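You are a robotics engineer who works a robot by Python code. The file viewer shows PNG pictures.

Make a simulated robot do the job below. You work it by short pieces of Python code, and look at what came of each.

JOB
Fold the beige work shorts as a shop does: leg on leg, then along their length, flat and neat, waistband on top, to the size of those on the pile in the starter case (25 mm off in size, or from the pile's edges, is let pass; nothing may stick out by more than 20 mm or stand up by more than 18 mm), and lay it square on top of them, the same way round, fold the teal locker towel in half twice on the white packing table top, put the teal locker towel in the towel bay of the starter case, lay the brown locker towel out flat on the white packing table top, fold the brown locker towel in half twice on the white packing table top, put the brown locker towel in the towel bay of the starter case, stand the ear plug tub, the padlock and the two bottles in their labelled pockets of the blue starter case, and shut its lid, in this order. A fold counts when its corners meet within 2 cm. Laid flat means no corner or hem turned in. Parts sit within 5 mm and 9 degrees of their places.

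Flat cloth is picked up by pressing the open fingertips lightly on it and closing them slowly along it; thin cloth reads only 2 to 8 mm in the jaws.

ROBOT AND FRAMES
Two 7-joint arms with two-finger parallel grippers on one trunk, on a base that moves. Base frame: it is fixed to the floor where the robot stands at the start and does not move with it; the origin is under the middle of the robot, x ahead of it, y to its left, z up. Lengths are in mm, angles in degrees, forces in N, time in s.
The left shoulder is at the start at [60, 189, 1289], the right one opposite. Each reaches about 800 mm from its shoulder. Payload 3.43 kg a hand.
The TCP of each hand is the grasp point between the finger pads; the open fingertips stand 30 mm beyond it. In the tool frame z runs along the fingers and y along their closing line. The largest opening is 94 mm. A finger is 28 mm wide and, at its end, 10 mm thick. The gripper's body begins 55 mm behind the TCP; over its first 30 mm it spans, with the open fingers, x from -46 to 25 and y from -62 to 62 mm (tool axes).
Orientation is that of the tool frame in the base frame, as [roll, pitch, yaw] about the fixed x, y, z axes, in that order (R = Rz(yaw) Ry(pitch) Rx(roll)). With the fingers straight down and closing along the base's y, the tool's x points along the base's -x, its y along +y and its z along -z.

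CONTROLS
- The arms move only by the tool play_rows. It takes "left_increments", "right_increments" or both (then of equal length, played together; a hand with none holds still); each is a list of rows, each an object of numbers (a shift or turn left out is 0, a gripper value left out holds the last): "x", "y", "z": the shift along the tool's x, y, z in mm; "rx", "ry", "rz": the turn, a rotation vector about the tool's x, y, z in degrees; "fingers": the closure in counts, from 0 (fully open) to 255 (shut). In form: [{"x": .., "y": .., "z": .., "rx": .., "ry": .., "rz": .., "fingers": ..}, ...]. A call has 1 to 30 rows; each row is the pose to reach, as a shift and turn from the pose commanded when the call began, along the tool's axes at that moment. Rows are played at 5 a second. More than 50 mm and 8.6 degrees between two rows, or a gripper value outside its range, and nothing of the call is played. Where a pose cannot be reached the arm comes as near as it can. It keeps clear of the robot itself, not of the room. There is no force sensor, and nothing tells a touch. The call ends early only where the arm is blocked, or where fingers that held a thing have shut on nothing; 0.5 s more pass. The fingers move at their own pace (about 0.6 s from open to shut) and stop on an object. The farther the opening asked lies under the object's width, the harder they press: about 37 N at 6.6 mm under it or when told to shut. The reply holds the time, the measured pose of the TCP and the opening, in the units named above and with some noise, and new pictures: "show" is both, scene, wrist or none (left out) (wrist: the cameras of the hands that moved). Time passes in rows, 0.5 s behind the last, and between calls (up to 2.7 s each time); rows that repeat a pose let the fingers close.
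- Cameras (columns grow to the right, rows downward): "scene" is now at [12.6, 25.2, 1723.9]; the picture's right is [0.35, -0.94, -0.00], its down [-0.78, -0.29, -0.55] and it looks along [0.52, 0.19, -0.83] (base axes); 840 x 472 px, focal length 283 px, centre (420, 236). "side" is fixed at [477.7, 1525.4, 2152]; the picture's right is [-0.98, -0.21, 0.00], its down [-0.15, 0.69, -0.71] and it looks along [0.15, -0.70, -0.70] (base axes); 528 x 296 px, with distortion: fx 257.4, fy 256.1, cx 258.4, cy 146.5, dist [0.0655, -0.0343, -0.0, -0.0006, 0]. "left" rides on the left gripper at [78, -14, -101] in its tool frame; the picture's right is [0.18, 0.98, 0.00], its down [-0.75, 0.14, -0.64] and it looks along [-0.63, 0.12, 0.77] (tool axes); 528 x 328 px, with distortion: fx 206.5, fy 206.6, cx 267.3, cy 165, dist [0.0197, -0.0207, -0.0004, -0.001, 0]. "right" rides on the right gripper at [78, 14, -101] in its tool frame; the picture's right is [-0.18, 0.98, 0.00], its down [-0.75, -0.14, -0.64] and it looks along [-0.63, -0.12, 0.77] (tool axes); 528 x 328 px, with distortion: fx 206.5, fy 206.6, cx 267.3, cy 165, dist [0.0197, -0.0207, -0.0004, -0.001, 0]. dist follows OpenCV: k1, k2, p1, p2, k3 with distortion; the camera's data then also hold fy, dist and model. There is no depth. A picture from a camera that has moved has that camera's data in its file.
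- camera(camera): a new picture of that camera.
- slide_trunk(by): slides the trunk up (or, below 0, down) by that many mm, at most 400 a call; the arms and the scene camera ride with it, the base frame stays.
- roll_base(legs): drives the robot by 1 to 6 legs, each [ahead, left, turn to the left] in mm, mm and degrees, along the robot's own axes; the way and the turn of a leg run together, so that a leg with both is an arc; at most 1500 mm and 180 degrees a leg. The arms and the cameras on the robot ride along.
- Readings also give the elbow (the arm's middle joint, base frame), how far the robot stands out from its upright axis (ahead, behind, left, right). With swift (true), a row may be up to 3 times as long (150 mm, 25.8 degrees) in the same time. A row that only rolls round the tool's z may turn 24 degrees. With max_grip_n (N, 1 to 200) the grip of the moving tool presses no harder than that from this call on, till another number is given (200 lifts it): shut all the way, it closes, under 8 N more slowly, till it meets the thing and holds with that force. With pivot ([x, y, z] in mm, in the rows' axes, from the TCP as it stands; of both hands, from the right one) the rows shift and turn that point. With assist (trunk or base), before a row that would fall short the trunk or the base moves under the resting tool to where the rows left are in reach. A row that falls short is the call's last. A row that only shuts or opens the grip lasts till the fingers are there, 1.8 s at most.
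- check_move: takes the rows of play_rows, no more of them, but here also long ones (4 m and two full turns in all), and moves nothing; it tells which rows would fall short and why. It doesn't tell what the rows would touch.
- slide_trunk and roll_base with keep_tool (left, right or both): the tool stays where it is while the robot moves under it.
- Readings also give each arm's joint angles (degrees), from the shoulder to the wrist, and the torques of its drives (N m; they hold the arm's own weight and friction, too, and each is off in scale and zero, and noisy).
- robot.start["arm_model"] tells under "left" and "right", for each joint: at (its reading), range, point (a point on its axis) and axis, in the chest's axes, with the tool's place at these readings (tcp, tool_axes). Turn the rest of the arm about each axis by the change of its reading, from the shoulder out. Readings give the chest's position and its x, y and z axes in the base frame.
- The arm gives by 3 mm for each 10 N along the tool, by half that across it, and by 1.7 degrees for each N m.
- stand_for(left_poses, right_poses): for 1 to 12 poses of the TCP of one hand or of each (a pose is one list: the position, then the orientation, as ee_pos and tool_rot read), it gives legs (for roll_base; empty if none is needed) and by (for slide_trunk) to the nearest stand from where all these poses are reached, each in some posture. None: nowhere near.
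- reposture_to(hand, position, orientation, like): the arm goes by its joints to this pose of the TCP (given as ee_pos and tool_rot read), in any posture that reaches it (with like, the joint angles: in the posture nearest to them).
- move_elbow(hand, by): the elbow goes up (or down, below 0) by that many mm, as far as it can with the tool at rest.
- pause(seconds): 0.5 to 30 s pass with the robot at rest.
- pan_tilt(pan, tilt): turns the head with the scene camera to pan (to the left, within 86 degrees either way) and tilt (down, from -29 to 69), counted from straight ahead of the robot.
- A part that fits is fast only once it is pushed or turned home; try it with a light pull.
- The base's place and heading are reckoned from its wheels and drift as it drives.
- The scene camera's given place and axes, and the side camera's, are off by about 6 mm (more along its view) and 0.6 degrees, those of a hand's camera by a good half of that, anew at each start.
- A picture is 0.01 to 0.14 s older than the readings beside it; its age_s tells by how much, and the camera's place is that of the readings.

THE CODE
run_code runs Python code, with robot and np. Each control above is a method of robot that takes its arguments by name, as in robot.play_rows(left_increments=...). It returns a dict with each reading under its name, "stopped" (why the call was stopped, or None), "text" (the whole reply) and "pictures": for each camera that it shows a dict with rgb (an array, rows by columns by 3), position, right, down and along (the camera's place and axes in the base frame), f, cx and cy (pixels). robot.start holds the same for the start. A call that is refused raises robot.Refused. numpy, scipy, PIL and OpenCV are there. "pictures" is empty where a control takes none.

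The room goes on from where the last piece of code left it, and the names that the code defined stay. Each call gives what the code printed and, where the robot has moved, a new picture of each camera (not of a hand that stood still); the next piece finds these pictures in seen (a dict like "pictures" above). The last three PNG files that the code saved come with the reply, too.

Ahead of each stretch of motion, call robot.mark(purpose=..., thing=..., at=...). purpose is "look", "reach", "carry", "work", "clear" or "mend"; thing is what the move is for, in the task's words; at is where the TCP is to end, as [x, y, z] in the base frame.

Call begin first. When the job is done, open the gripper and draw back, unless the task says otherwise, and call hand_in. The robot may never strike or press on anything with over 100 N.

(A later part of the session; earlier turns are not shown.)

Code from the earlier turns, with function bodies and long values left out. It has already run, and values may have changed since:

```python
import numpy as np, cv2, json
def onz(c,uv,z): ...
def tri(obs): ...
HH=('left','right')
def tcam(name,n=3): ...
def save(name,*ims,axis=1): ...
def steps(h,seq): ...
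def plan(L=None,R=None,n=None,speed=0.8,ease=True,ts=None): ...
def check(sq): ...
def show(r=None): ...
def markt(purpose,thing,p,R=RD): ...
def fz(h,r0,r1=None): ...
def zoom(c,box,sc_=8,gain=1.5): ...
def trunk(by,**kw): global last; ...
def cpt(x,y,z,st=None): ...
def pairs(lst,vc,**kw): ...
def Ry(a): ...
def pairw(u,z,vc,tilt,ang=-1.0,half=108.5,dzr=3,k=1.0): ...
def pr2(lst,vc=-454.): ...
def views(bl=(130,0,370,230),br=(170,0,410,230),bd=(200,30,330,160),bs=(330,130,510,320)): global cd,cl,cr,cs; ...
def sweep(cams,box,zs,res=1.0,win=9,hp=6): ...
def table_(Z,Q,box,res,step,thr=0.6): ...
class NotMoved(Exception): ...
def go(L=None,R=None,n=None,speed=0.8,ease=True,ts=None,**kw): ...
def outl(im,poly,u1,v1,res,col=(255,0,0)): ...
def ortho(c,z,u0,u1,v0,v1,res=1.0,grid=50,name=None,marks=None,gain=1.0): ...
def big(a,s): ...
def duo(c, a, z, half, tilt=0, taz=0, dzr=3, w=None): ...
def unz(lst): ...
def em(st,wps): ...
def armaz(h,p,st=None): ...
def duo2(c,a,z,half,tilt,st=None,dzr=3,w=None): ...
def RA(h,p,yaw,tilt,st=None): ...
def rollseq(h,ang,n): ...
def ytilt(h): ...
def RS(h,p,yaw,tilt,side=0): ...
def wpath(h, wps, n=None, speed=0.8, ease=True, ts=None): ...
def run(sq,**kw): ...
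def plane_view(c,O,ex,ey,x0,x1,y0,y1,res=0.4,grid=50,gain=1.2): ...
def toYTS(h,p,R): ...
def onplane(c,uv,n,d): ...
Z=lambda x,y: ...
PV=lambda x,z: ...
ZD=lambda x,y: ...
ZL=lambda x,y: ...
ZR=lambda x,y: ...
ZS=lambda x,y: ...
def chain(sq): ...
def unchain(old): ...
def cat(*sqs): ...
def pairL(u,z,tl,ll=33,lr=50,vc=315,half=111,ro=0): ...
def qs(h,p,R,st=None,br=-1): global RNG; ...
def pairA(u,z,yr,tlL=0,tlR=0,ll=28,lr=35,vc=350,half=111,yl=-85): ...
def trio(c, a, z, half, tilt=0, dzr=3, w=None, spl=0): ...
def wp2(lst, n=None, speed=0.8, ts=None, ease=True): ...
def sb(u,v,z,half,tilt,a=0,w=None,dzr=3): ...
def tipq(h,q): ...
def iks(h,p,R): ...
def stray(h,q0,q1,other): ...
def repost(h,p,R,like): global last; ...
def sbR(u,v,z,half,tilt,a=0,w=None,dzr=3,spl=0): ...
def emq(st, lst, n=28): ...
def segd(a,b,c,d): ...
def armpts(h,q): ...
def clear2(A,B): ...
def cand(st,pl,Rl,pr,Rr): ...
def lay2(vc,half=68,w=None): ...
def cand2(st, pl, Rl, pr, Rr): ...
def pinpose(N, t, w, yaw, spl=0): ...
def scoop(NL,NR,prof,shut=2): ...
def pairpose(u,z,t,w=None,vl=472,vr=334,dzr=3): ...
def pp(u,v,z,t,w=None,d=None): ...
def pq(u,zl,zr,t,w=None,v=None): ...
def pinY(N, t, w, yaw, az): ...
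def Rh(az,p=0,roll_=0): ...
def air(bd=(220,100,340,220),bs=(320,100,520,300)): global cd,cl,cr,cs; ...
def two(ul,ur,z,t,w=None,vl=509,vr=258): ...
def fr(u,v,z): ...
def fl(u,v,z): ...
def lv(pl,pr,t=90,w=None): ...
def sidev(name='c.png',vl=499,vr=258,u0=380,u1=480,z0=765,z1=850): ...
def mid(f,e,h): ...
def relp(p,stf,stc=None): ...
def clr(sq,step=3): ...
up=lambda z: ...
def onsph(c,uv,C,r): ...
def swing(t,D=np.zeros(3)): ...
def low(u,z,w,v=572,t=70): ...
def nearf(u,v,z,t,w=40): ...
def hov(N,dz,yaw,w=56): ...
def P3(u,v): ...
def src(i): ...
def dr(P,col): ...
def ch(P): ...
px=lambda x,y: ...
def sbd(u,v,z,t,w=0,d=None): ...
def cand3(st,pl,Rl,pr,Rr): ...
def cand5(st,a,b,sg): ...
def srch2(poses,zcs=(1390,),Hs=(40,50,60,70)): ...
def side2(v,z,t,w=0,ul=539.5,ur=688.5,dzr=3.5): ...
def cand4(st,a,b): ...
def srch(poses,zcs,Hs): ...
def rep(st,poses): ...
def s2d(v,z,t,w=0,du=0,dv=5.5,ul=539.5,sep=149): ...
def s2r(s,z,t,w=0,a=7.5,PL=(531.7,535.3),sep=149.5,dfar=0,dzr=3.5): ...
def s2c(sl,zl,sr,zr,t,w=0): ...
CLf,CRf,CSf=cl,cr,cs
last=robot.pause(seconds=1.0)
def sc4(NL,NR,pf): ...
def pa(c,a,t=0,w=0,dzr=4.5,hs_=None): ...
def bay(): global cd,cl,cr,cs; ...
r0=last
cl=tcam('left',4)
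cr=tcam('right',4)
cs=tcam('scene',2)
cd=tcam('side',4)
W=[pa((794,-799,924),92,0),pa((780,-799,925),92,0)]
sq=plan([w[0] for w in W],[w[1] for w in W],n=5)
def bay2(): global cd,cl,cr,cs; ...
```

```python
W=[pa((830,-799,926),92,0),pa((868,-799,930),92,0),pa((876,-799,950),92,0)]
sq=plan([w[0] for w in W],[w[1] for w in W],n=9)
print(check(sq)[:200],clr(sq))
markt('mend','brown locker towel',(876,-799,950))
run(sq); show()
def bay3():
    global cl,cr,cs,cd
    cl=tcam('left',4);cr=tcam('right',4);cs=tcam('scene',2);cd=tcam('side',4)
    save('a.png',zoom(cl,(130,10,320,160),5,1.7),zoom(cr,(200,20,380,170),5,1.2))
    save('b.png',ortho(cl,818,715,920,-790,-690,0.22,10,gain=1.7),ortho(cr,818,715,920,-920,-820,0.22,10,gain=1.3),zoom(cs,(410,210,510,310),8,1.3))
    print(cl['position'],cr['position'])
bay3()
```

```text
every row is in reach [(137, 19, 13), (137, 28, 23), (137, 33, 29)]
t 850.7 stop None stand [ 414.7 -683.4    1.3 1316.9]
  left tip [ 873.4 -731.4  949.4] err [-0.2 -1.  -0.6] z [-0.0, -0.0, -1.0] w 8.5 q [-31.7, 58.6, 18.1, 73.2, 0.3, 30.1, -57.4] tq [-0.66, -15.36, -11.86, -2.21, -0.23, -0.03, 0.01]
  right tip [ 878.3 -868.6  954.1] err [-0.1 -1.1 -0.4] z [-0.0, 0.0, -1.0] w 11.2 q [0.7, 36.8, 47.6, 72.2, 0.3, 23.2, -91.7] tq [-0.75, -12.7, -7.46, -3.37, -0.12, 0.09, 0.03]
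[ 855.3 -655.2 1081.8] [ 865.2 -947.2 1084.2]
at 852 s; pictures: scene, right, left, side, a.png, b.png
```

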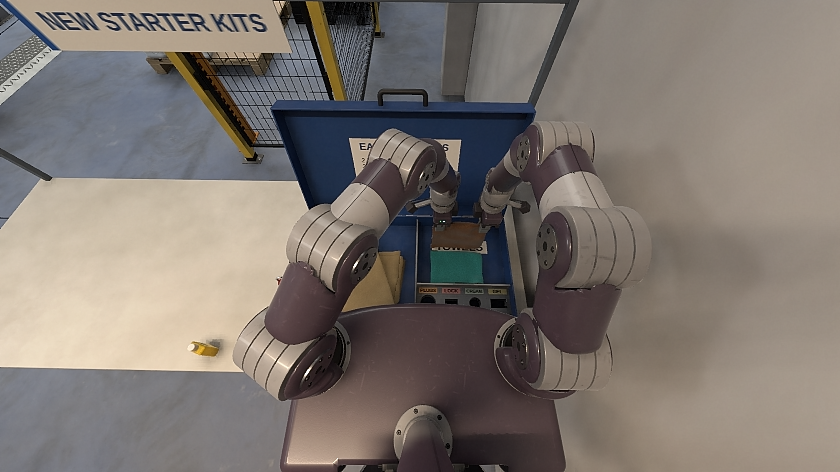

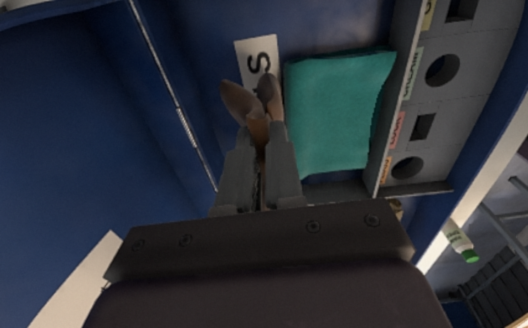

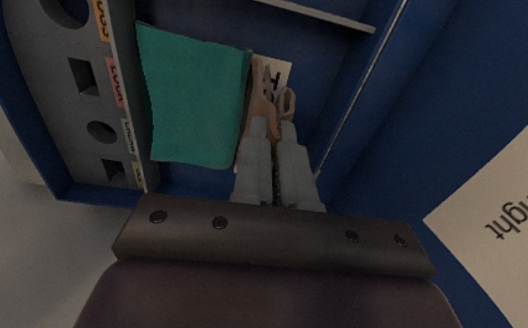

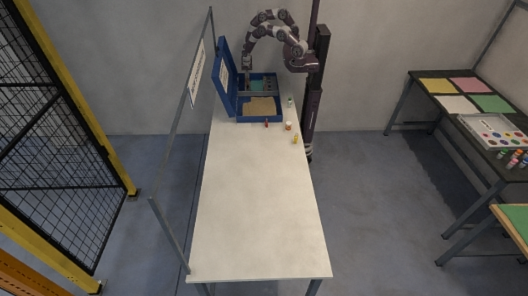

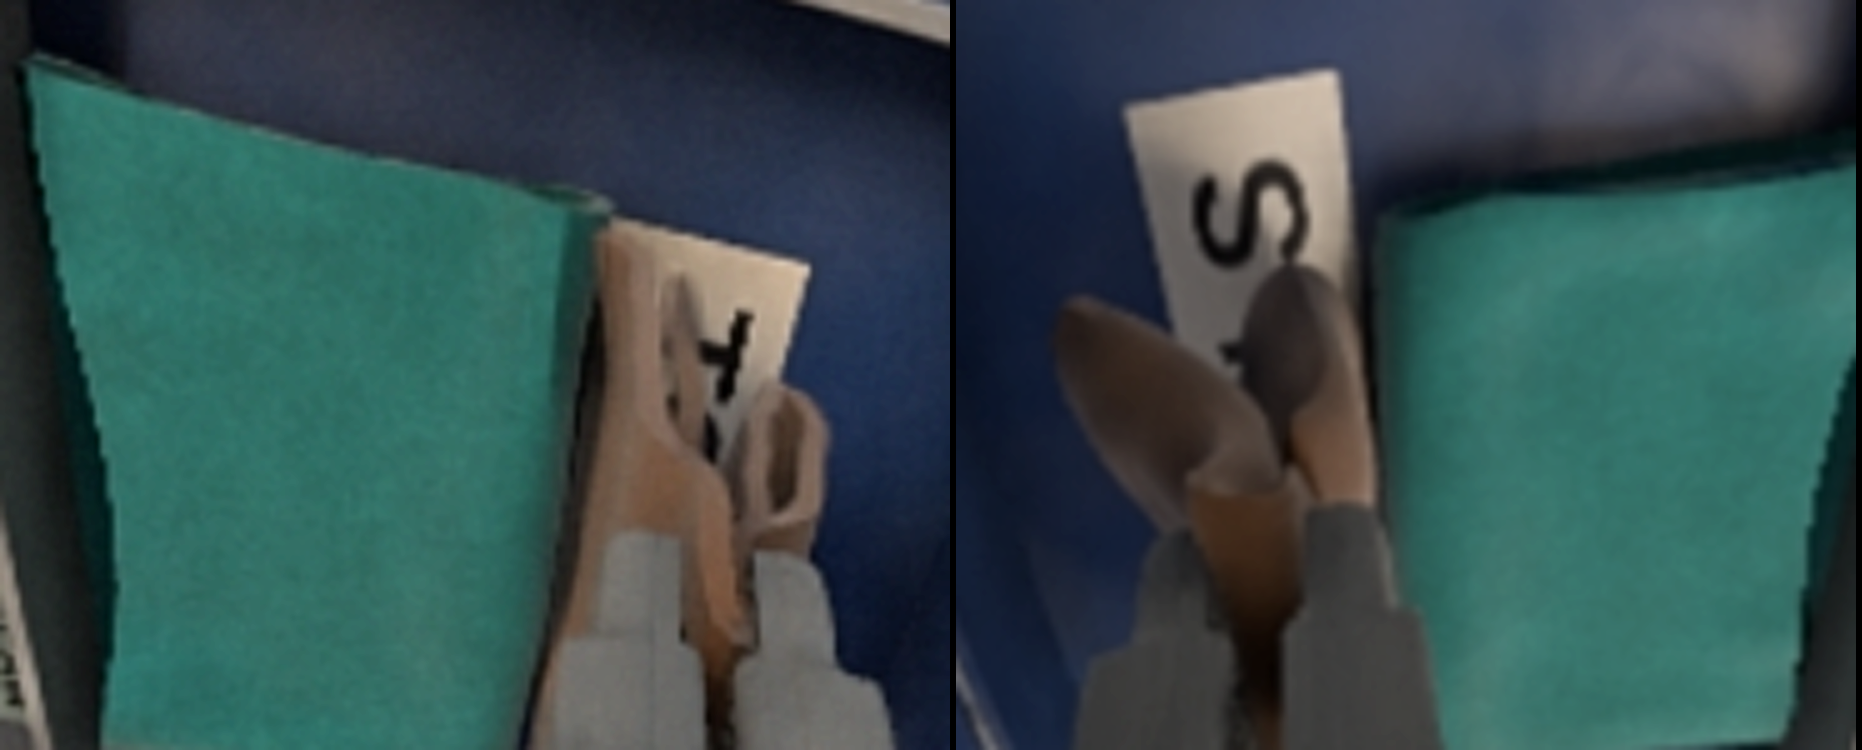

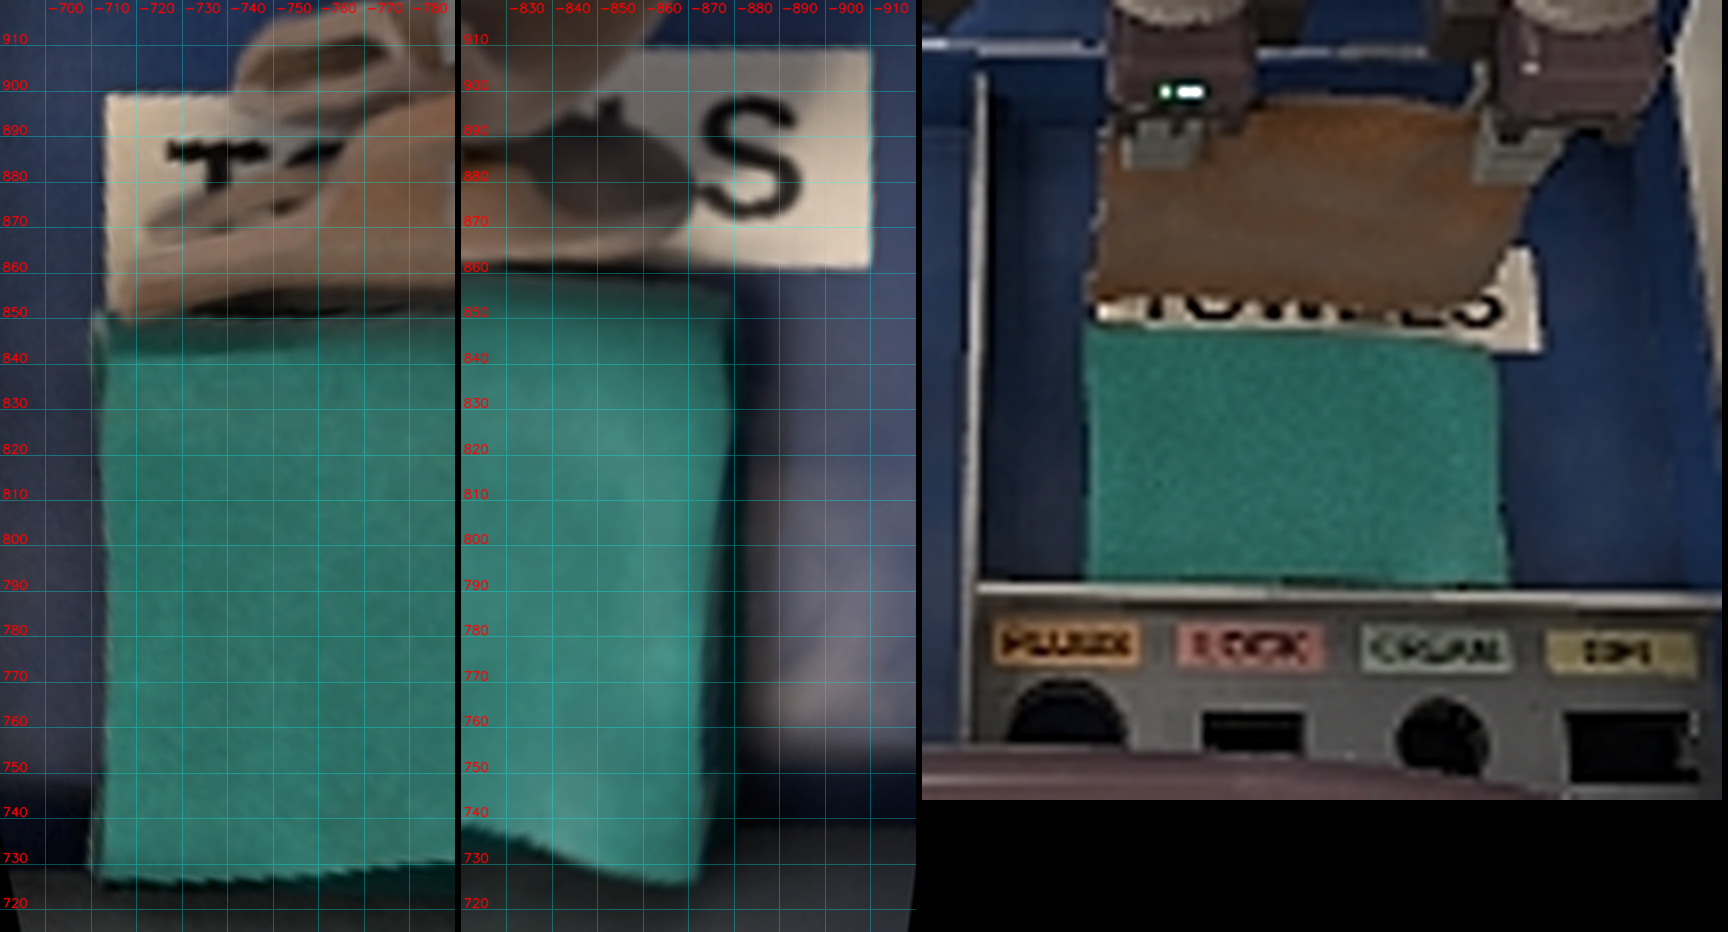

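```python
for nm,px in [('L1 corner',(1088,296)),('hem 1/4',(1200,296)),('hem mid',(1300,302)),('hem 3/4',(1400,306)),('hem right',(1470,293))]:
    uv=(410+(px[0]-922)/8-0.44,210+px[1]/8-0.44)
    print(nm,[np.round(onplane(cs,uv,[1,0,0],u),0).tolist() for u in(850,858,866)])
uv=(410+(1088-922)/8-0.44,210+296/8-0.44)
print(tri([(cl,(130+603/5-0.4,10+232/5-0.4)),(cs,uv)]))
for px in[(1100,322),(1300,328),(1480,345)]:
    uv=(410+(px[0]-922)/8-0.44,210+px[1]/8-0.44); print('teal crease',[np.round(onz(cs,uv,z),0).tolist() for z in(820,826,832)])
```

```text
L1 corner [[850.0, -710.0, 854.0], [858.0, -710.0, 837.0], [866.0, -711.0, 820.0]]
hem 1/4 [[850.0, -758.0, 856.0], [858.0, -759.0, 839.0], [866.0, -761.0, 822.0]]
hem mid [[850.0, -802.0, 852.0], [858.0, -804.0, 835.0], [866.0, -806.0, 818.0]]
hem 3/4 [[850.0, -845.0, 849.0], [858.0, -848.0, 832.0], [866.0, -851.0, 815.0]]
hem right [[850.0, -873.0, 864.0], [858.0, -876.0, 847.0], [866.0, -880.0, 830.0]]
(array([ 851.3, -709.6,  850.8]), [array([0.1, 0.4]), array([-0.1,  0. ])])
teal crease [[853.0, -716.0, 820.0], [851.0, -716.0, 826.0], [848.0, -716.0, 832.0]]
teal crease [[852.0, -805.0, 820.0], [849.0, -804.0, 826.0], [847.0, -804.0, 832.0]]
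teal crease [[845.0, -885.0, 820.0], [843.0, -883.0, 826.0], [840.0, -882.0, 832.0]]
at 852 s; pictures: none, as the robot has not moved
```

```python
W=[pa((855,-799,938),92),pa((832,-799,931),92),pa((802.5,-799,924),92),pa((774.5,-799,904),92,-1),pa((757.5,-799,877),92,-3),pa((753.5,-799,853),92,-5),pa((753.5,-799,839),92,-5)]
sq=plan([w[0] for w in W],[w[1] for w in W],n=16)
print(check(sq)[:200],clr(sq,2))
```

```text
every row is in reach [(137, 29, 21), (137, 25, 17), (137, 19, 12), (137, 15, 6), (137, 13, 4), (137, 14, 6), (137, 16, 7), (137, 14, 5)]
at 852 s; pictures: scene, side
```

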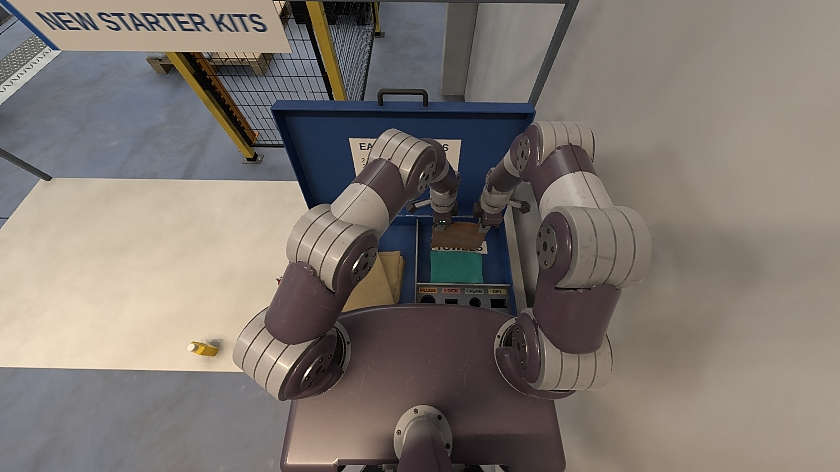

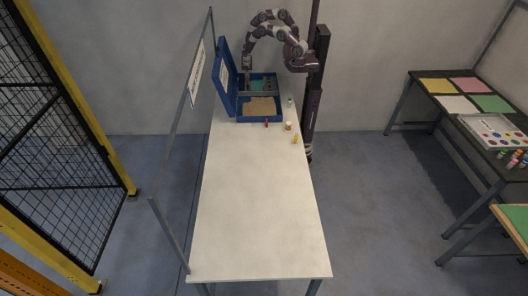

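```python
markt('carry','brown locker towel',(753.5,-799,839))
sq=plan([w[0] for w in W[:3]],[w[1] for w in W[:3]],n=8)
run(sq); show(); bay2()
```

```text
t 853.6 stop None stand [ 414.7 -683.4    1.3 1316.9]
  left tip [ 800.2 -731.6  923.9] err [ 0.1 -1.1 -0.1] z [-0.0, -0.0, -1.0] w 8.5 q [-37.1, 53.3, 25.8, 83.6, 0.3, 17.3, -52.1] tq [-0.41, -14.51, -10.4, -0.86, -0.01, -0.1, -0.07]
  right tip [ 804.3 -868.7  928. ] err [-0.6 -1.2 -0.5] z [-0.0, 0.0, -1.0] w 11.2 q [0.6, 31.0, 56.7, 82.4, 0.6, 9.7, -91.9] tq [-0.68, -11.01, -6.0, -2.87, -0.19, 0.14, 0.01]
[ 782.4 -655.5 1056.3] [ 791.1 -946.5 1058.3]
at 854 s; pictures: scene, right, left, side, a.png, b.png
```

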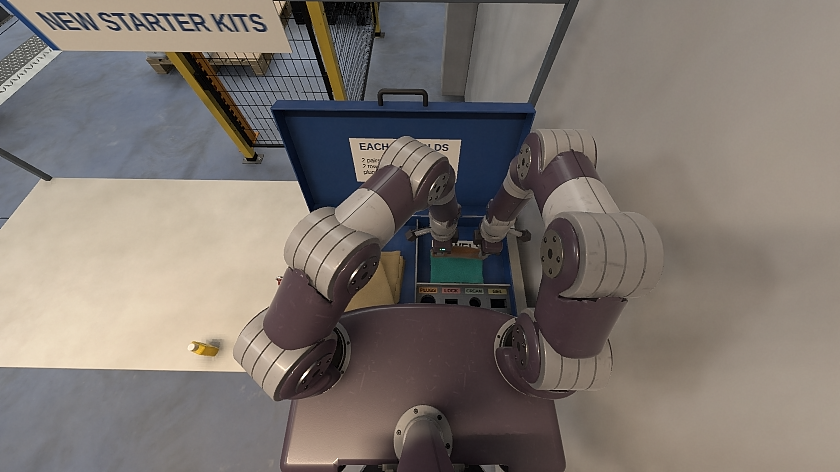

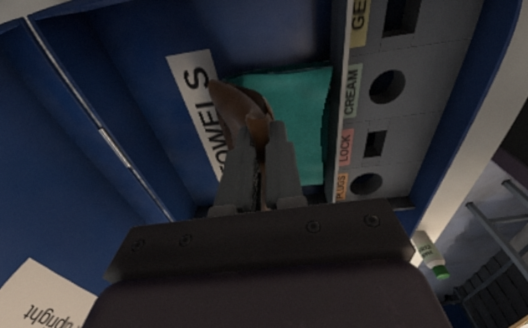

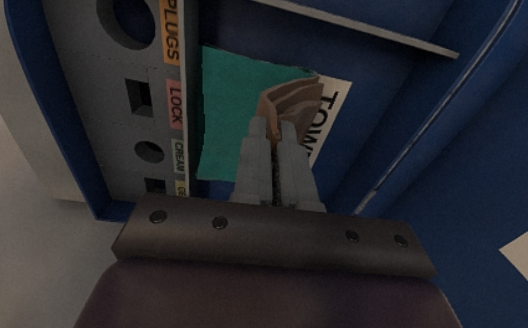

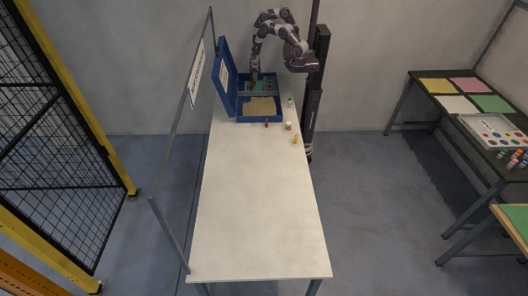

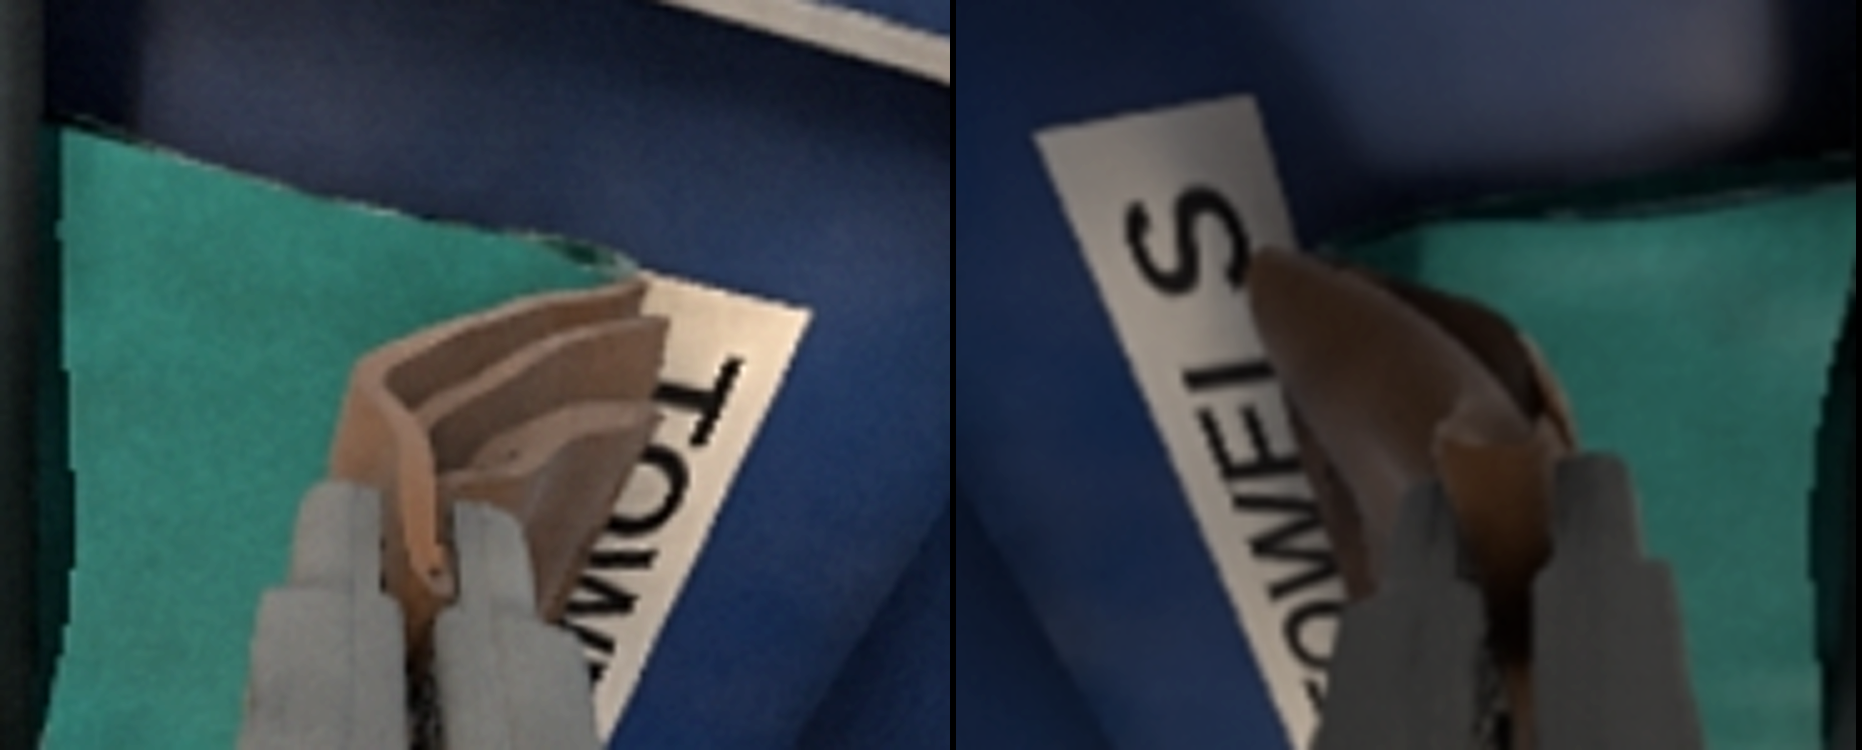

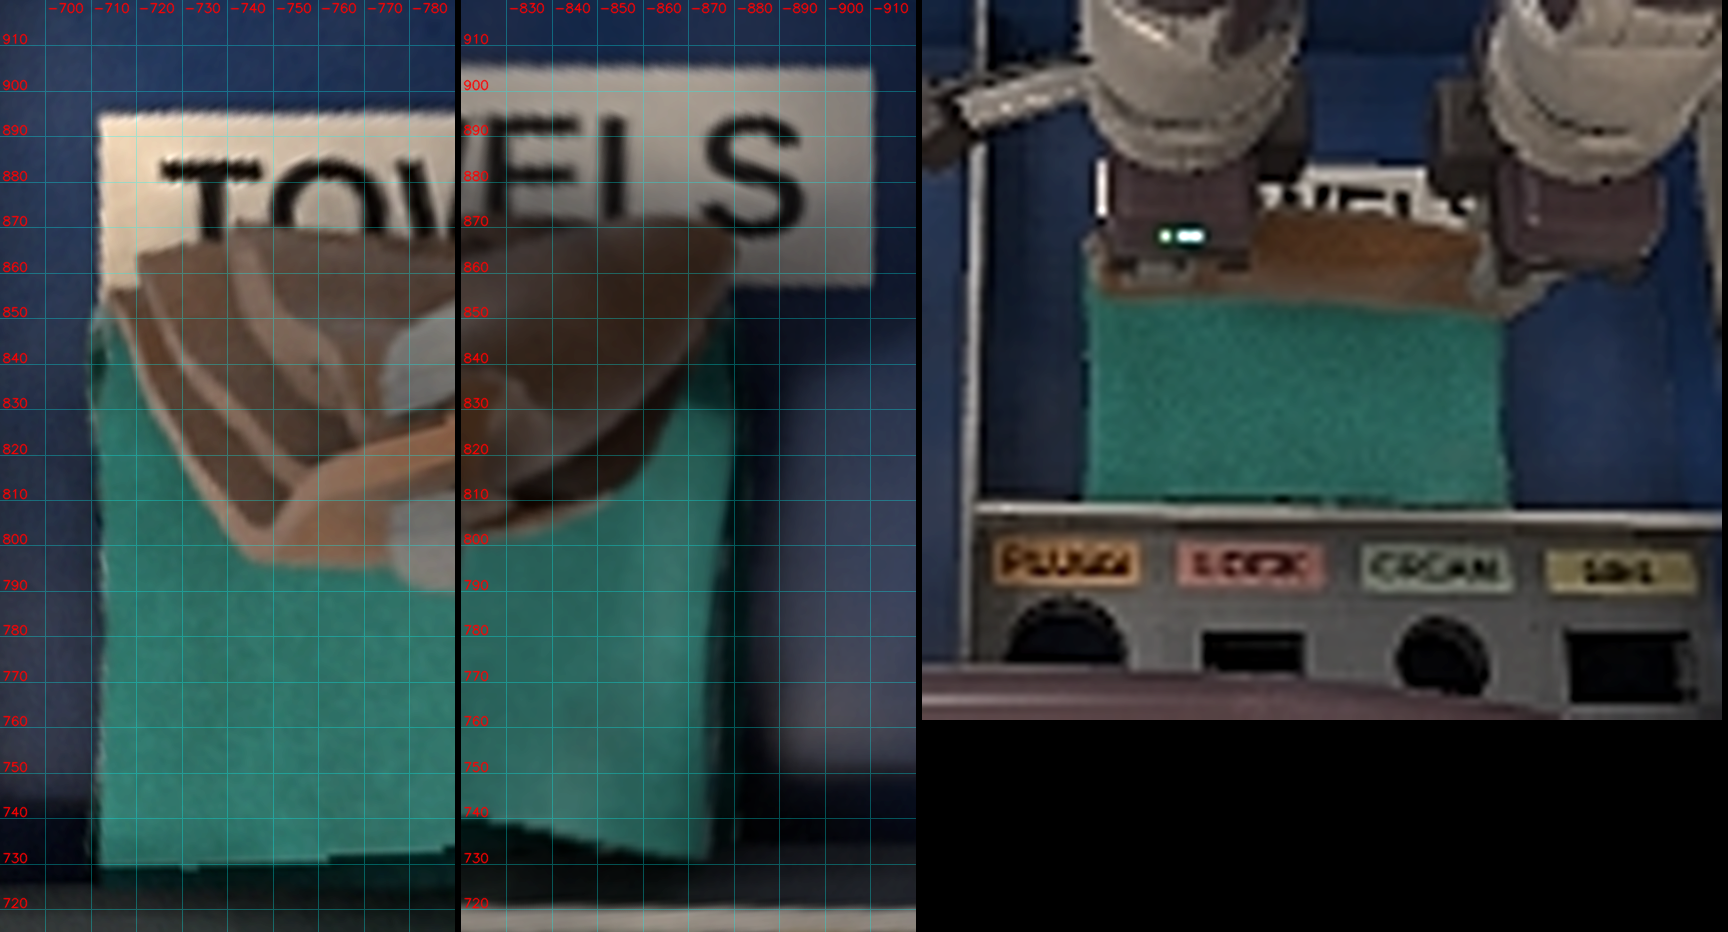

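```python
W=[pa((782,-799,903),92,-1),pa((769.5,-799,876),92,-3),pa((767,-799,853),92,-5),pa((767,-799,838),92,-5)]
sq=plan([w[0] for w in W],[w[1] for w in W],n=9)
markt('carry','brown locker towel',(767,-799,838))
r0=last
run(sq); show(); print(fz('left',r0),fz('right',r0))
def bay4():
    global cl,cr,cs,cd
    cl=tcam('left',4);cr=tcam('right',4);cs=tcam('scene',2)
    save('a.png',zoom(cl,(200,50,400,190),5,1.7),zoom(cr,(140,60,320,200),5,1.2))
    save('b.png',ortho(cl,818,715,920,-790,-690,0.22,10,gain=1.7),ortho(cr,818,715,920,-920,-820,0.22,10,gain=1.3),zoom(cs,(410,220,510,310),8,1.3))
    print(cl['position'],cr['position'])
bay4()
```

```text
t 855.9 stop None stand [ 414.7 -683.4    1.3 1315. ]
  left tip [ 763.8 -731.9  838.2] err [-0.8 -1.5  0.2] z [-0.08, -0.01, -1.0] w 8.5 q [-38.4, 68.4, 23.9, 77.2, 12.8, 14.2, -63.3] tq [0.27, -12.65, -8.49, -0.48, -0.03, 0.22, 0.04]
  right tip [ 768.8 -869.   842.8] err [-0.6 -1.4  0.3] z [-0.08, -0.0, -1.0] w 11.2 q [0.4, 47.0, 59.0, 71.2, -0.6, 7.4, -91.0] tq [0.23, -10.93, -4.82, -1.95, -0.17, 0.02, 0.03]
(np.float64(5.836441383302016), [0.68, 1.86, 1.91, 0.38, -0.02, 0.32, 0.11]) (np.float64(2.227640773061263), [0.91, 0.08, 1.18, 0.92, 0.02, -0.12, 0.02])
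[ 756.6 -654.8  971.2] [ 767.  -946.3  973.7]
at 856 s; pictures: scene, right, left, side, a.png, b.png
```

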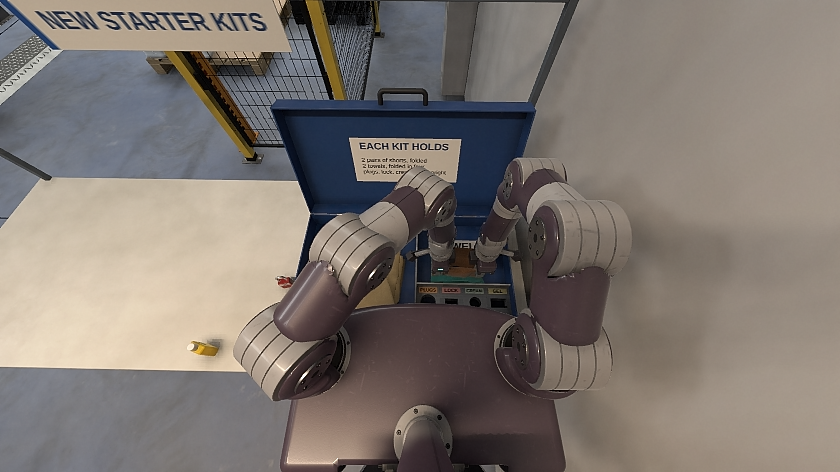

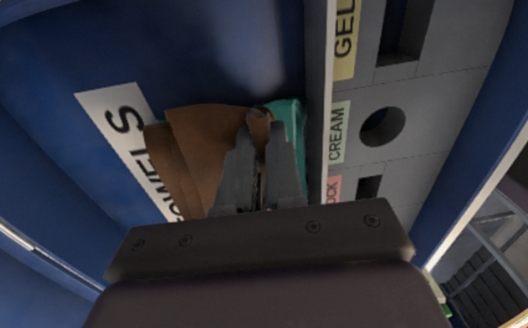

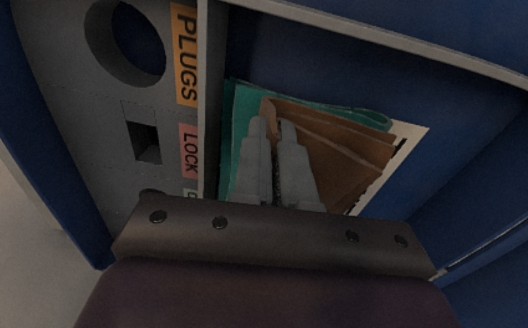

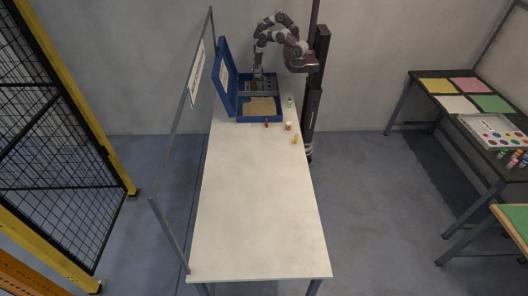

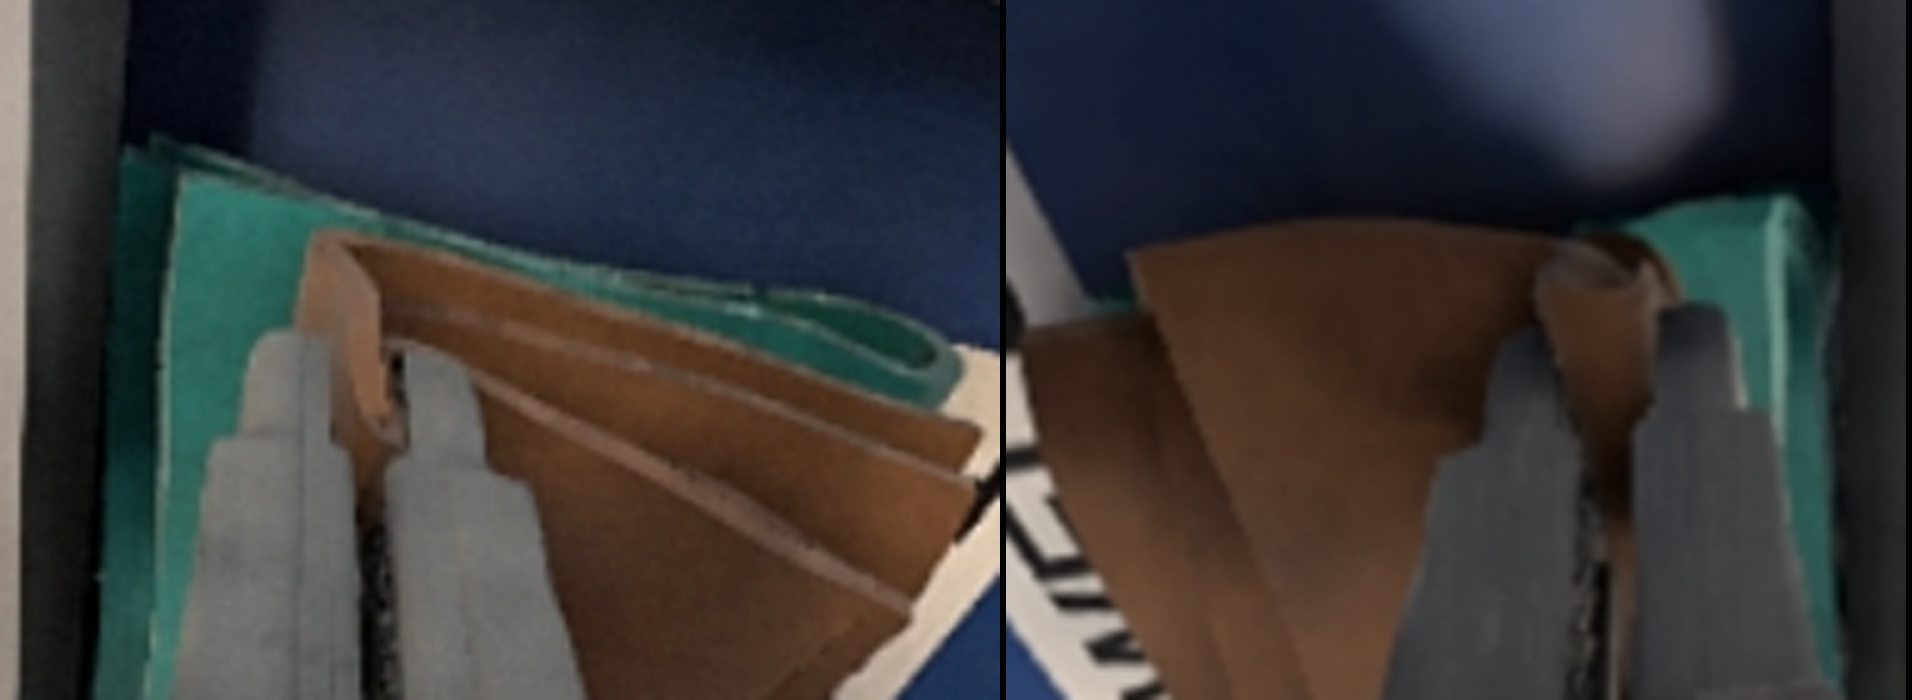

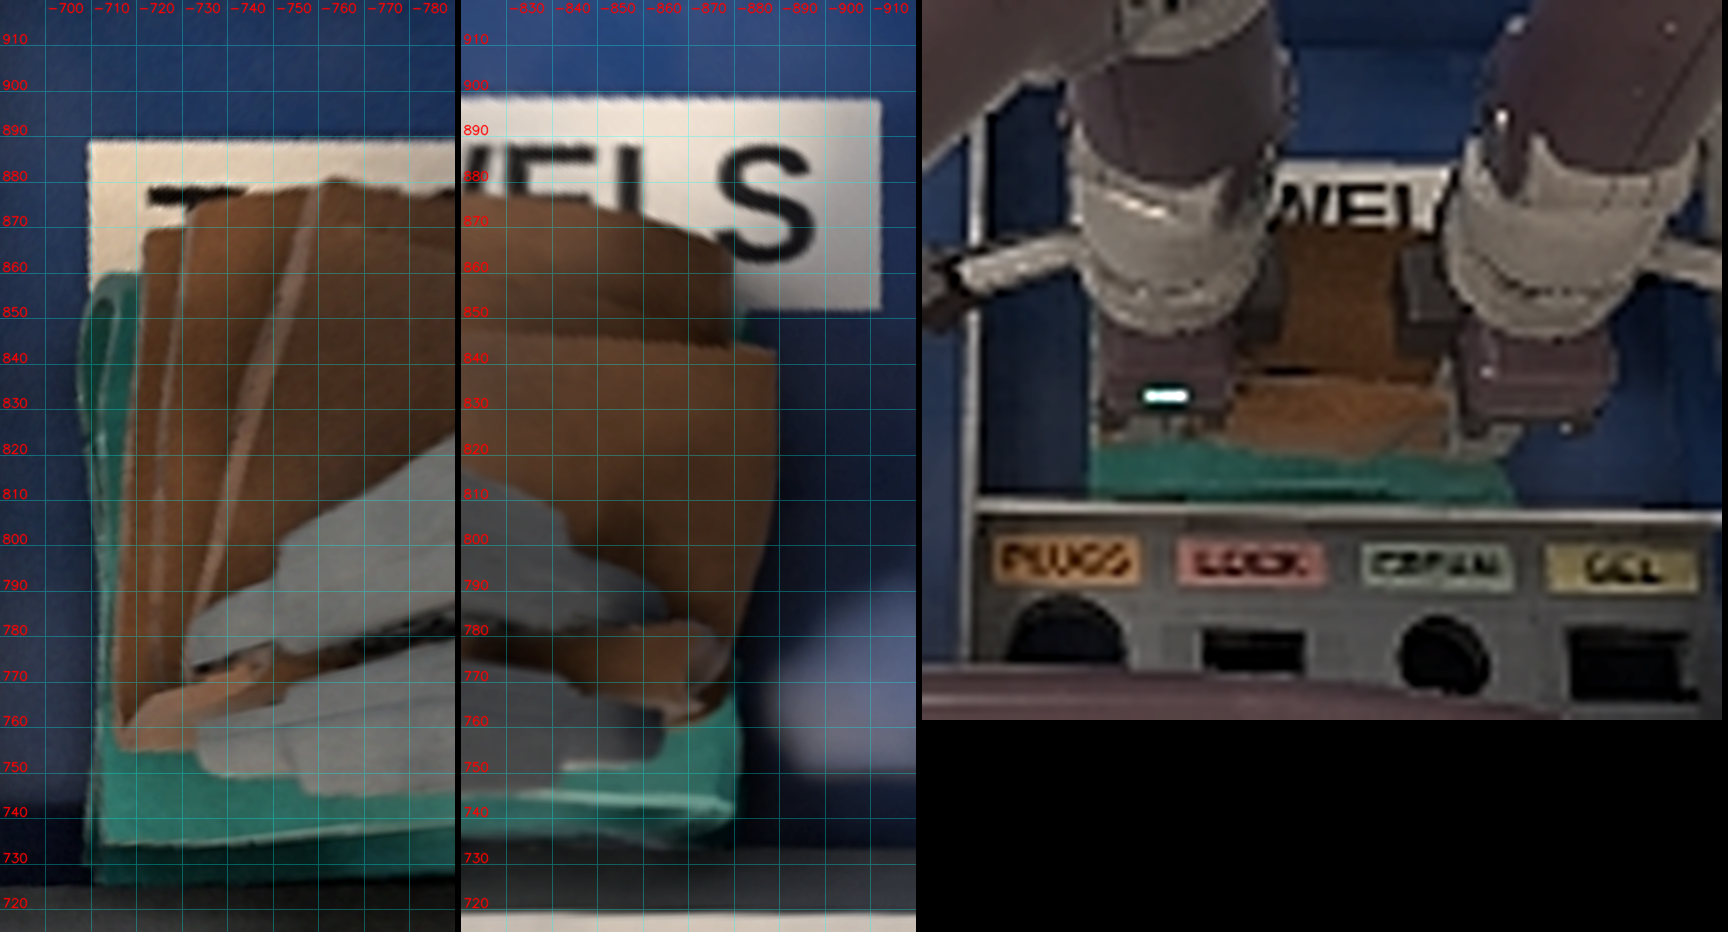

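```python
save('a.png',ortho(CLf,805,490,730,420,610,0.28,10,gain=1.4),ortho(CRf,810,490,730,420,610,0.28,10,gain=1.5)); print(CLf['position'],CRf['position'])
cl=tcam('left',8);cr=tcam('right',8);cs=tcam('scene',6);cd=tcam('side',10)
save('b.png',ortho(cl,838,740,890,-830,-700,0.16,10,gain=1.9),ortho(cr,842,740,890,-910,-770,0.16,10,gain=1.6))
save('c.png',zoom(cd,(238,68,272,98),22,1.6),zoom(cs,(440,235,490,285),14,1.6))
```

```text
[ 462.1  509.7 1029.1] [ 763.4  535.9 1030.2]
at 856 s; pictures: a.png, b.png, c.png
```

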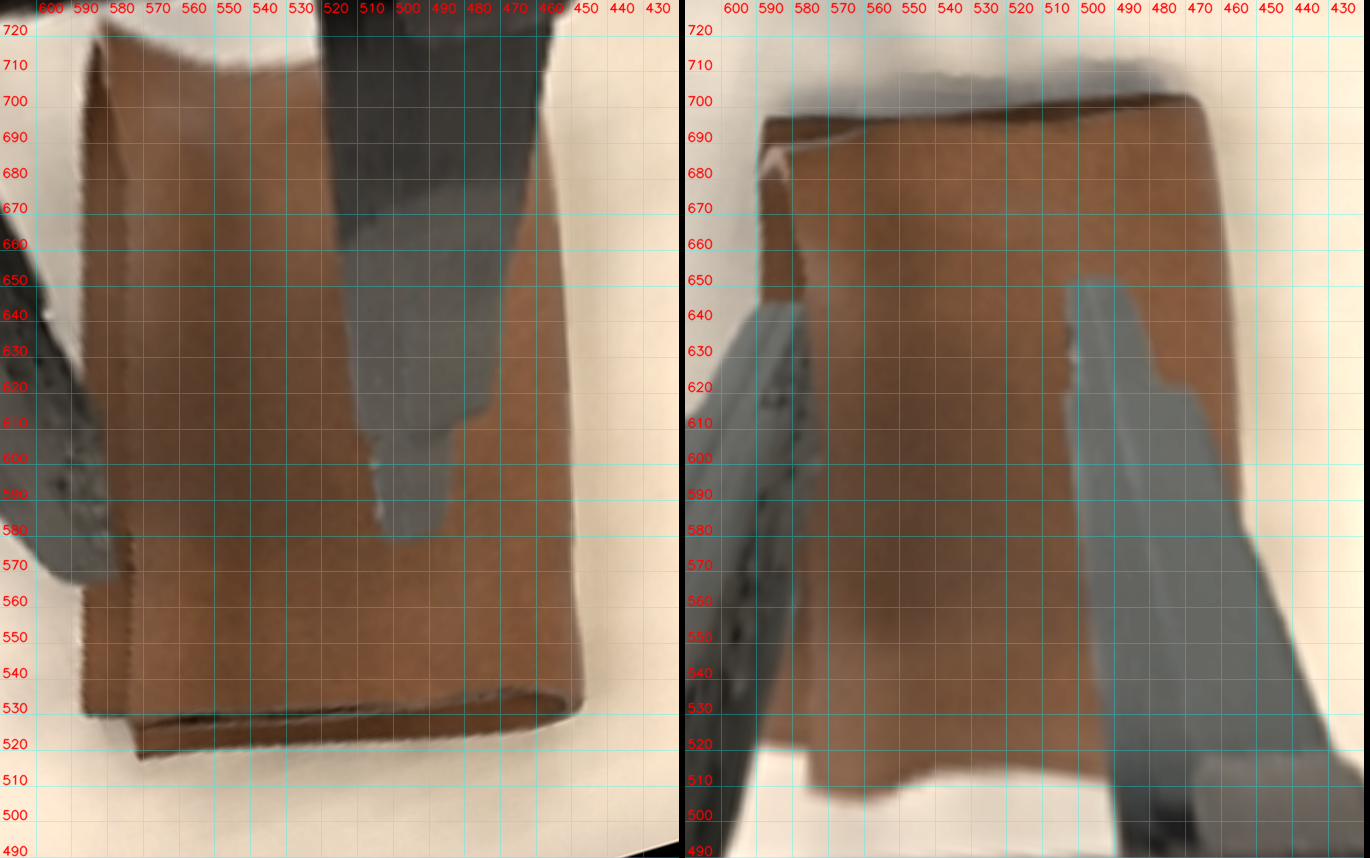

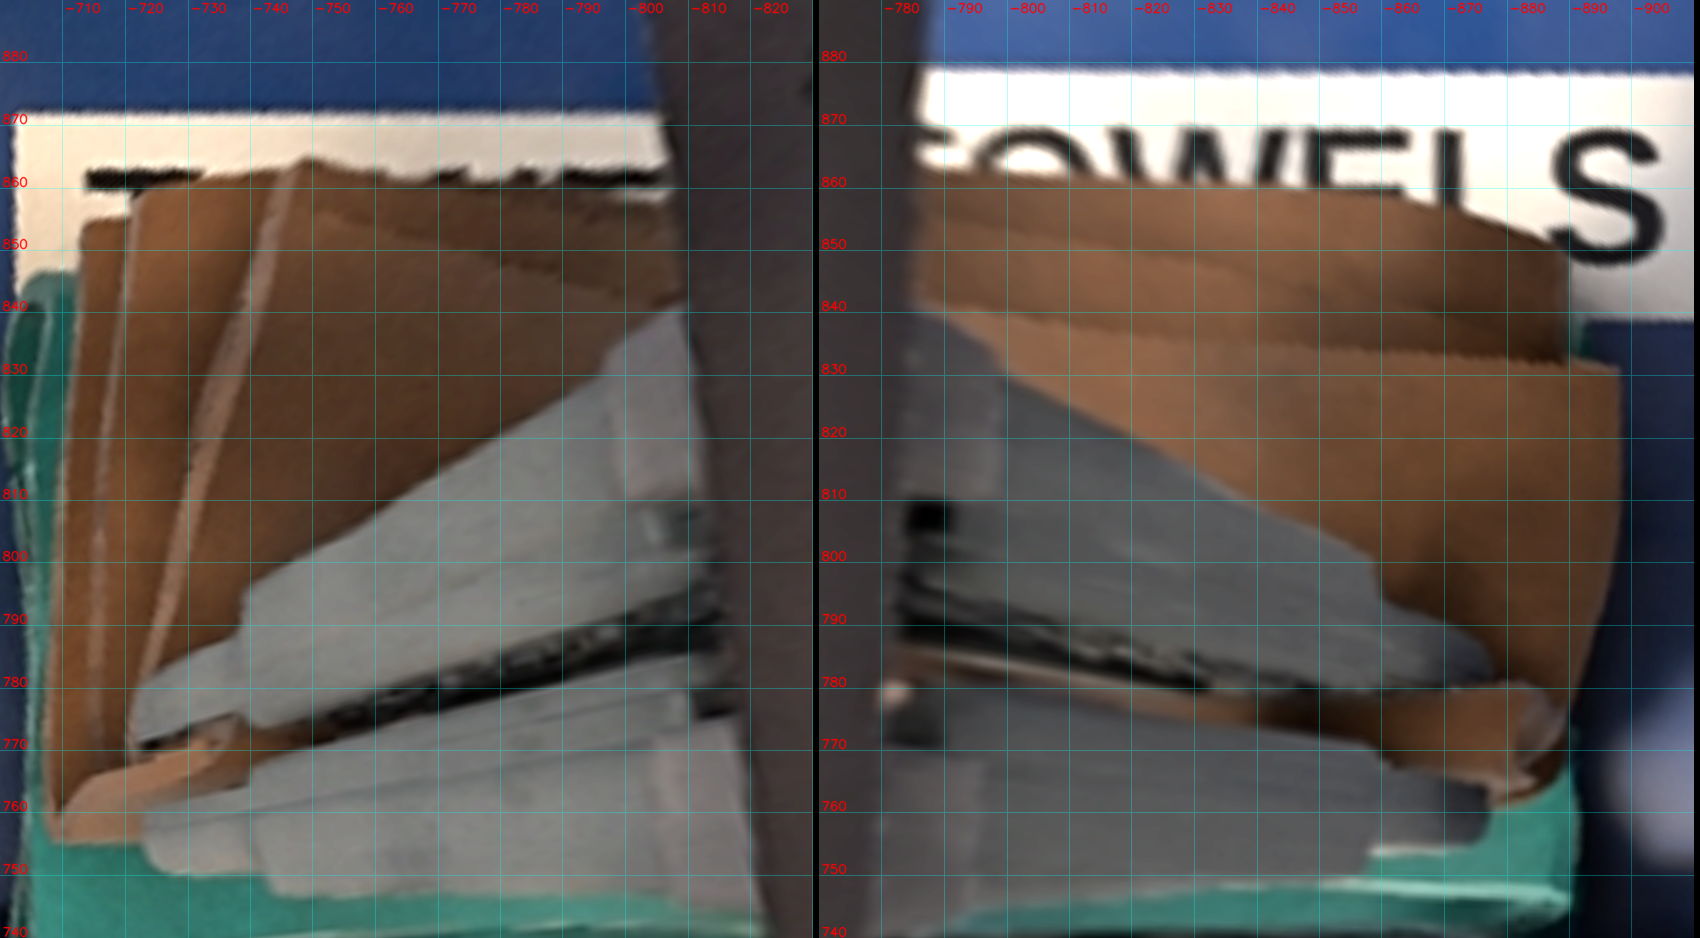

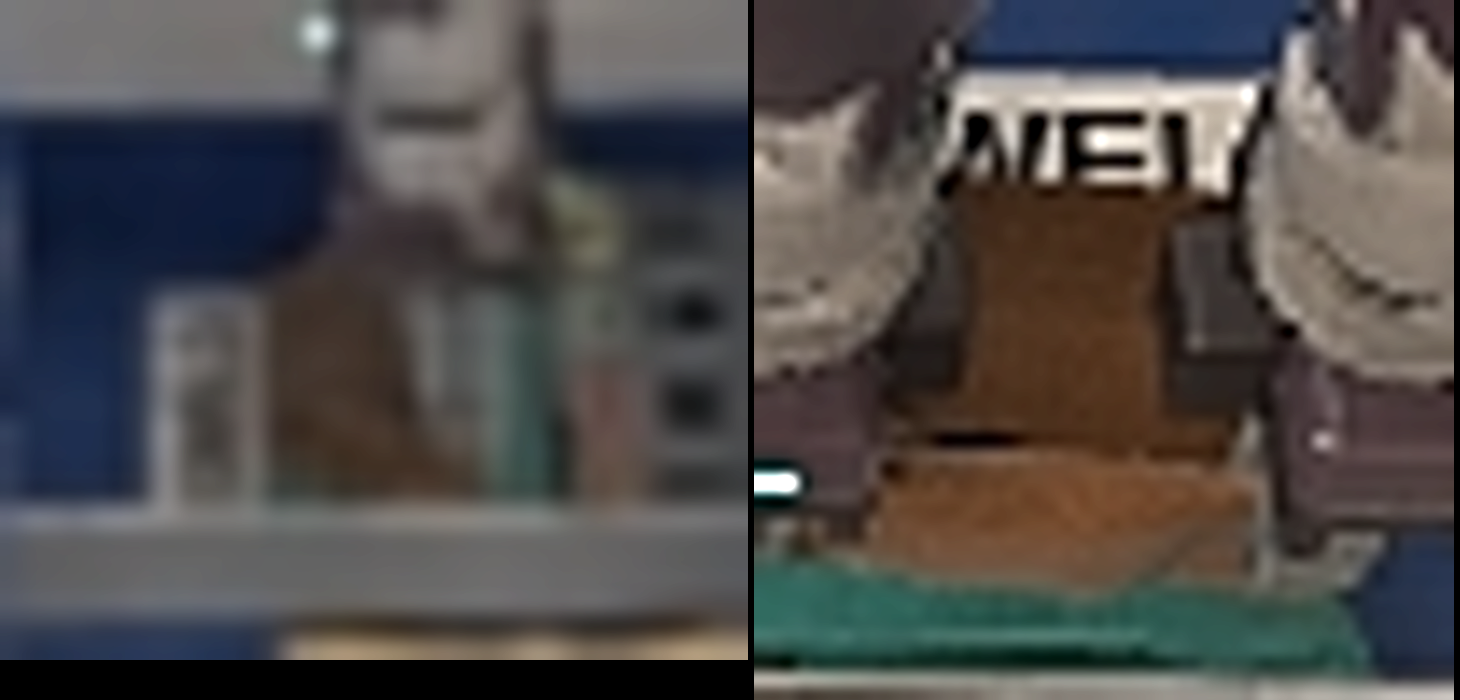

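```python
markt('carry','brown locker towel',(783,-799,838))
s1=plan(*unz([pa((783,-799,837.5),92,-5)]),n=4)
NL=s1['left'][-1][0]+[4.2,0,-0.4]; NR=s1['right'][-1][0]+[5.6,0,-0.5]
pf=[(-5,12,0),(-7,18,.4),(-10,26,.9),(-14,35,1.6),(-18,45,2.3),(-22,54,2.9),(-24,60,3.2)]
s2={'left':[pinY(NL+[0,0,dz],t,w,-88,182) for t,w,dz in pf],'right':[pinY(NR+[0,0,dz],t,max(w,15),92,182) for t,w,dz in pf]}
print(np.round(s1['left'][-1][1],2),np.round(s2['left'][0][1],2),[steps(h,cat(s1,s2)[h]) for h in HH])
sq=cat(s1,s2); print(check(sq)[:200],clr(sq,2))
```

```text
[[-0.   1.  -0.1]
 [ 1.   0.  -0. ]
 [-0.  -0.1 -1. ]] [[-0.   1.  -0.1]
 [ 1.   0.  -0. ]
 [-0.  -0.1 -1. ]] [np.float64(0.465116279069768), np.float64(0.465116279069768)]
every row is in reach [(137, 17, 10), (137, 19, 12), (137, 22, 15), (137, 31, 25), (137, 43, 38), (137, 46, 42)]
at 856 s; pictures: scene, side
```

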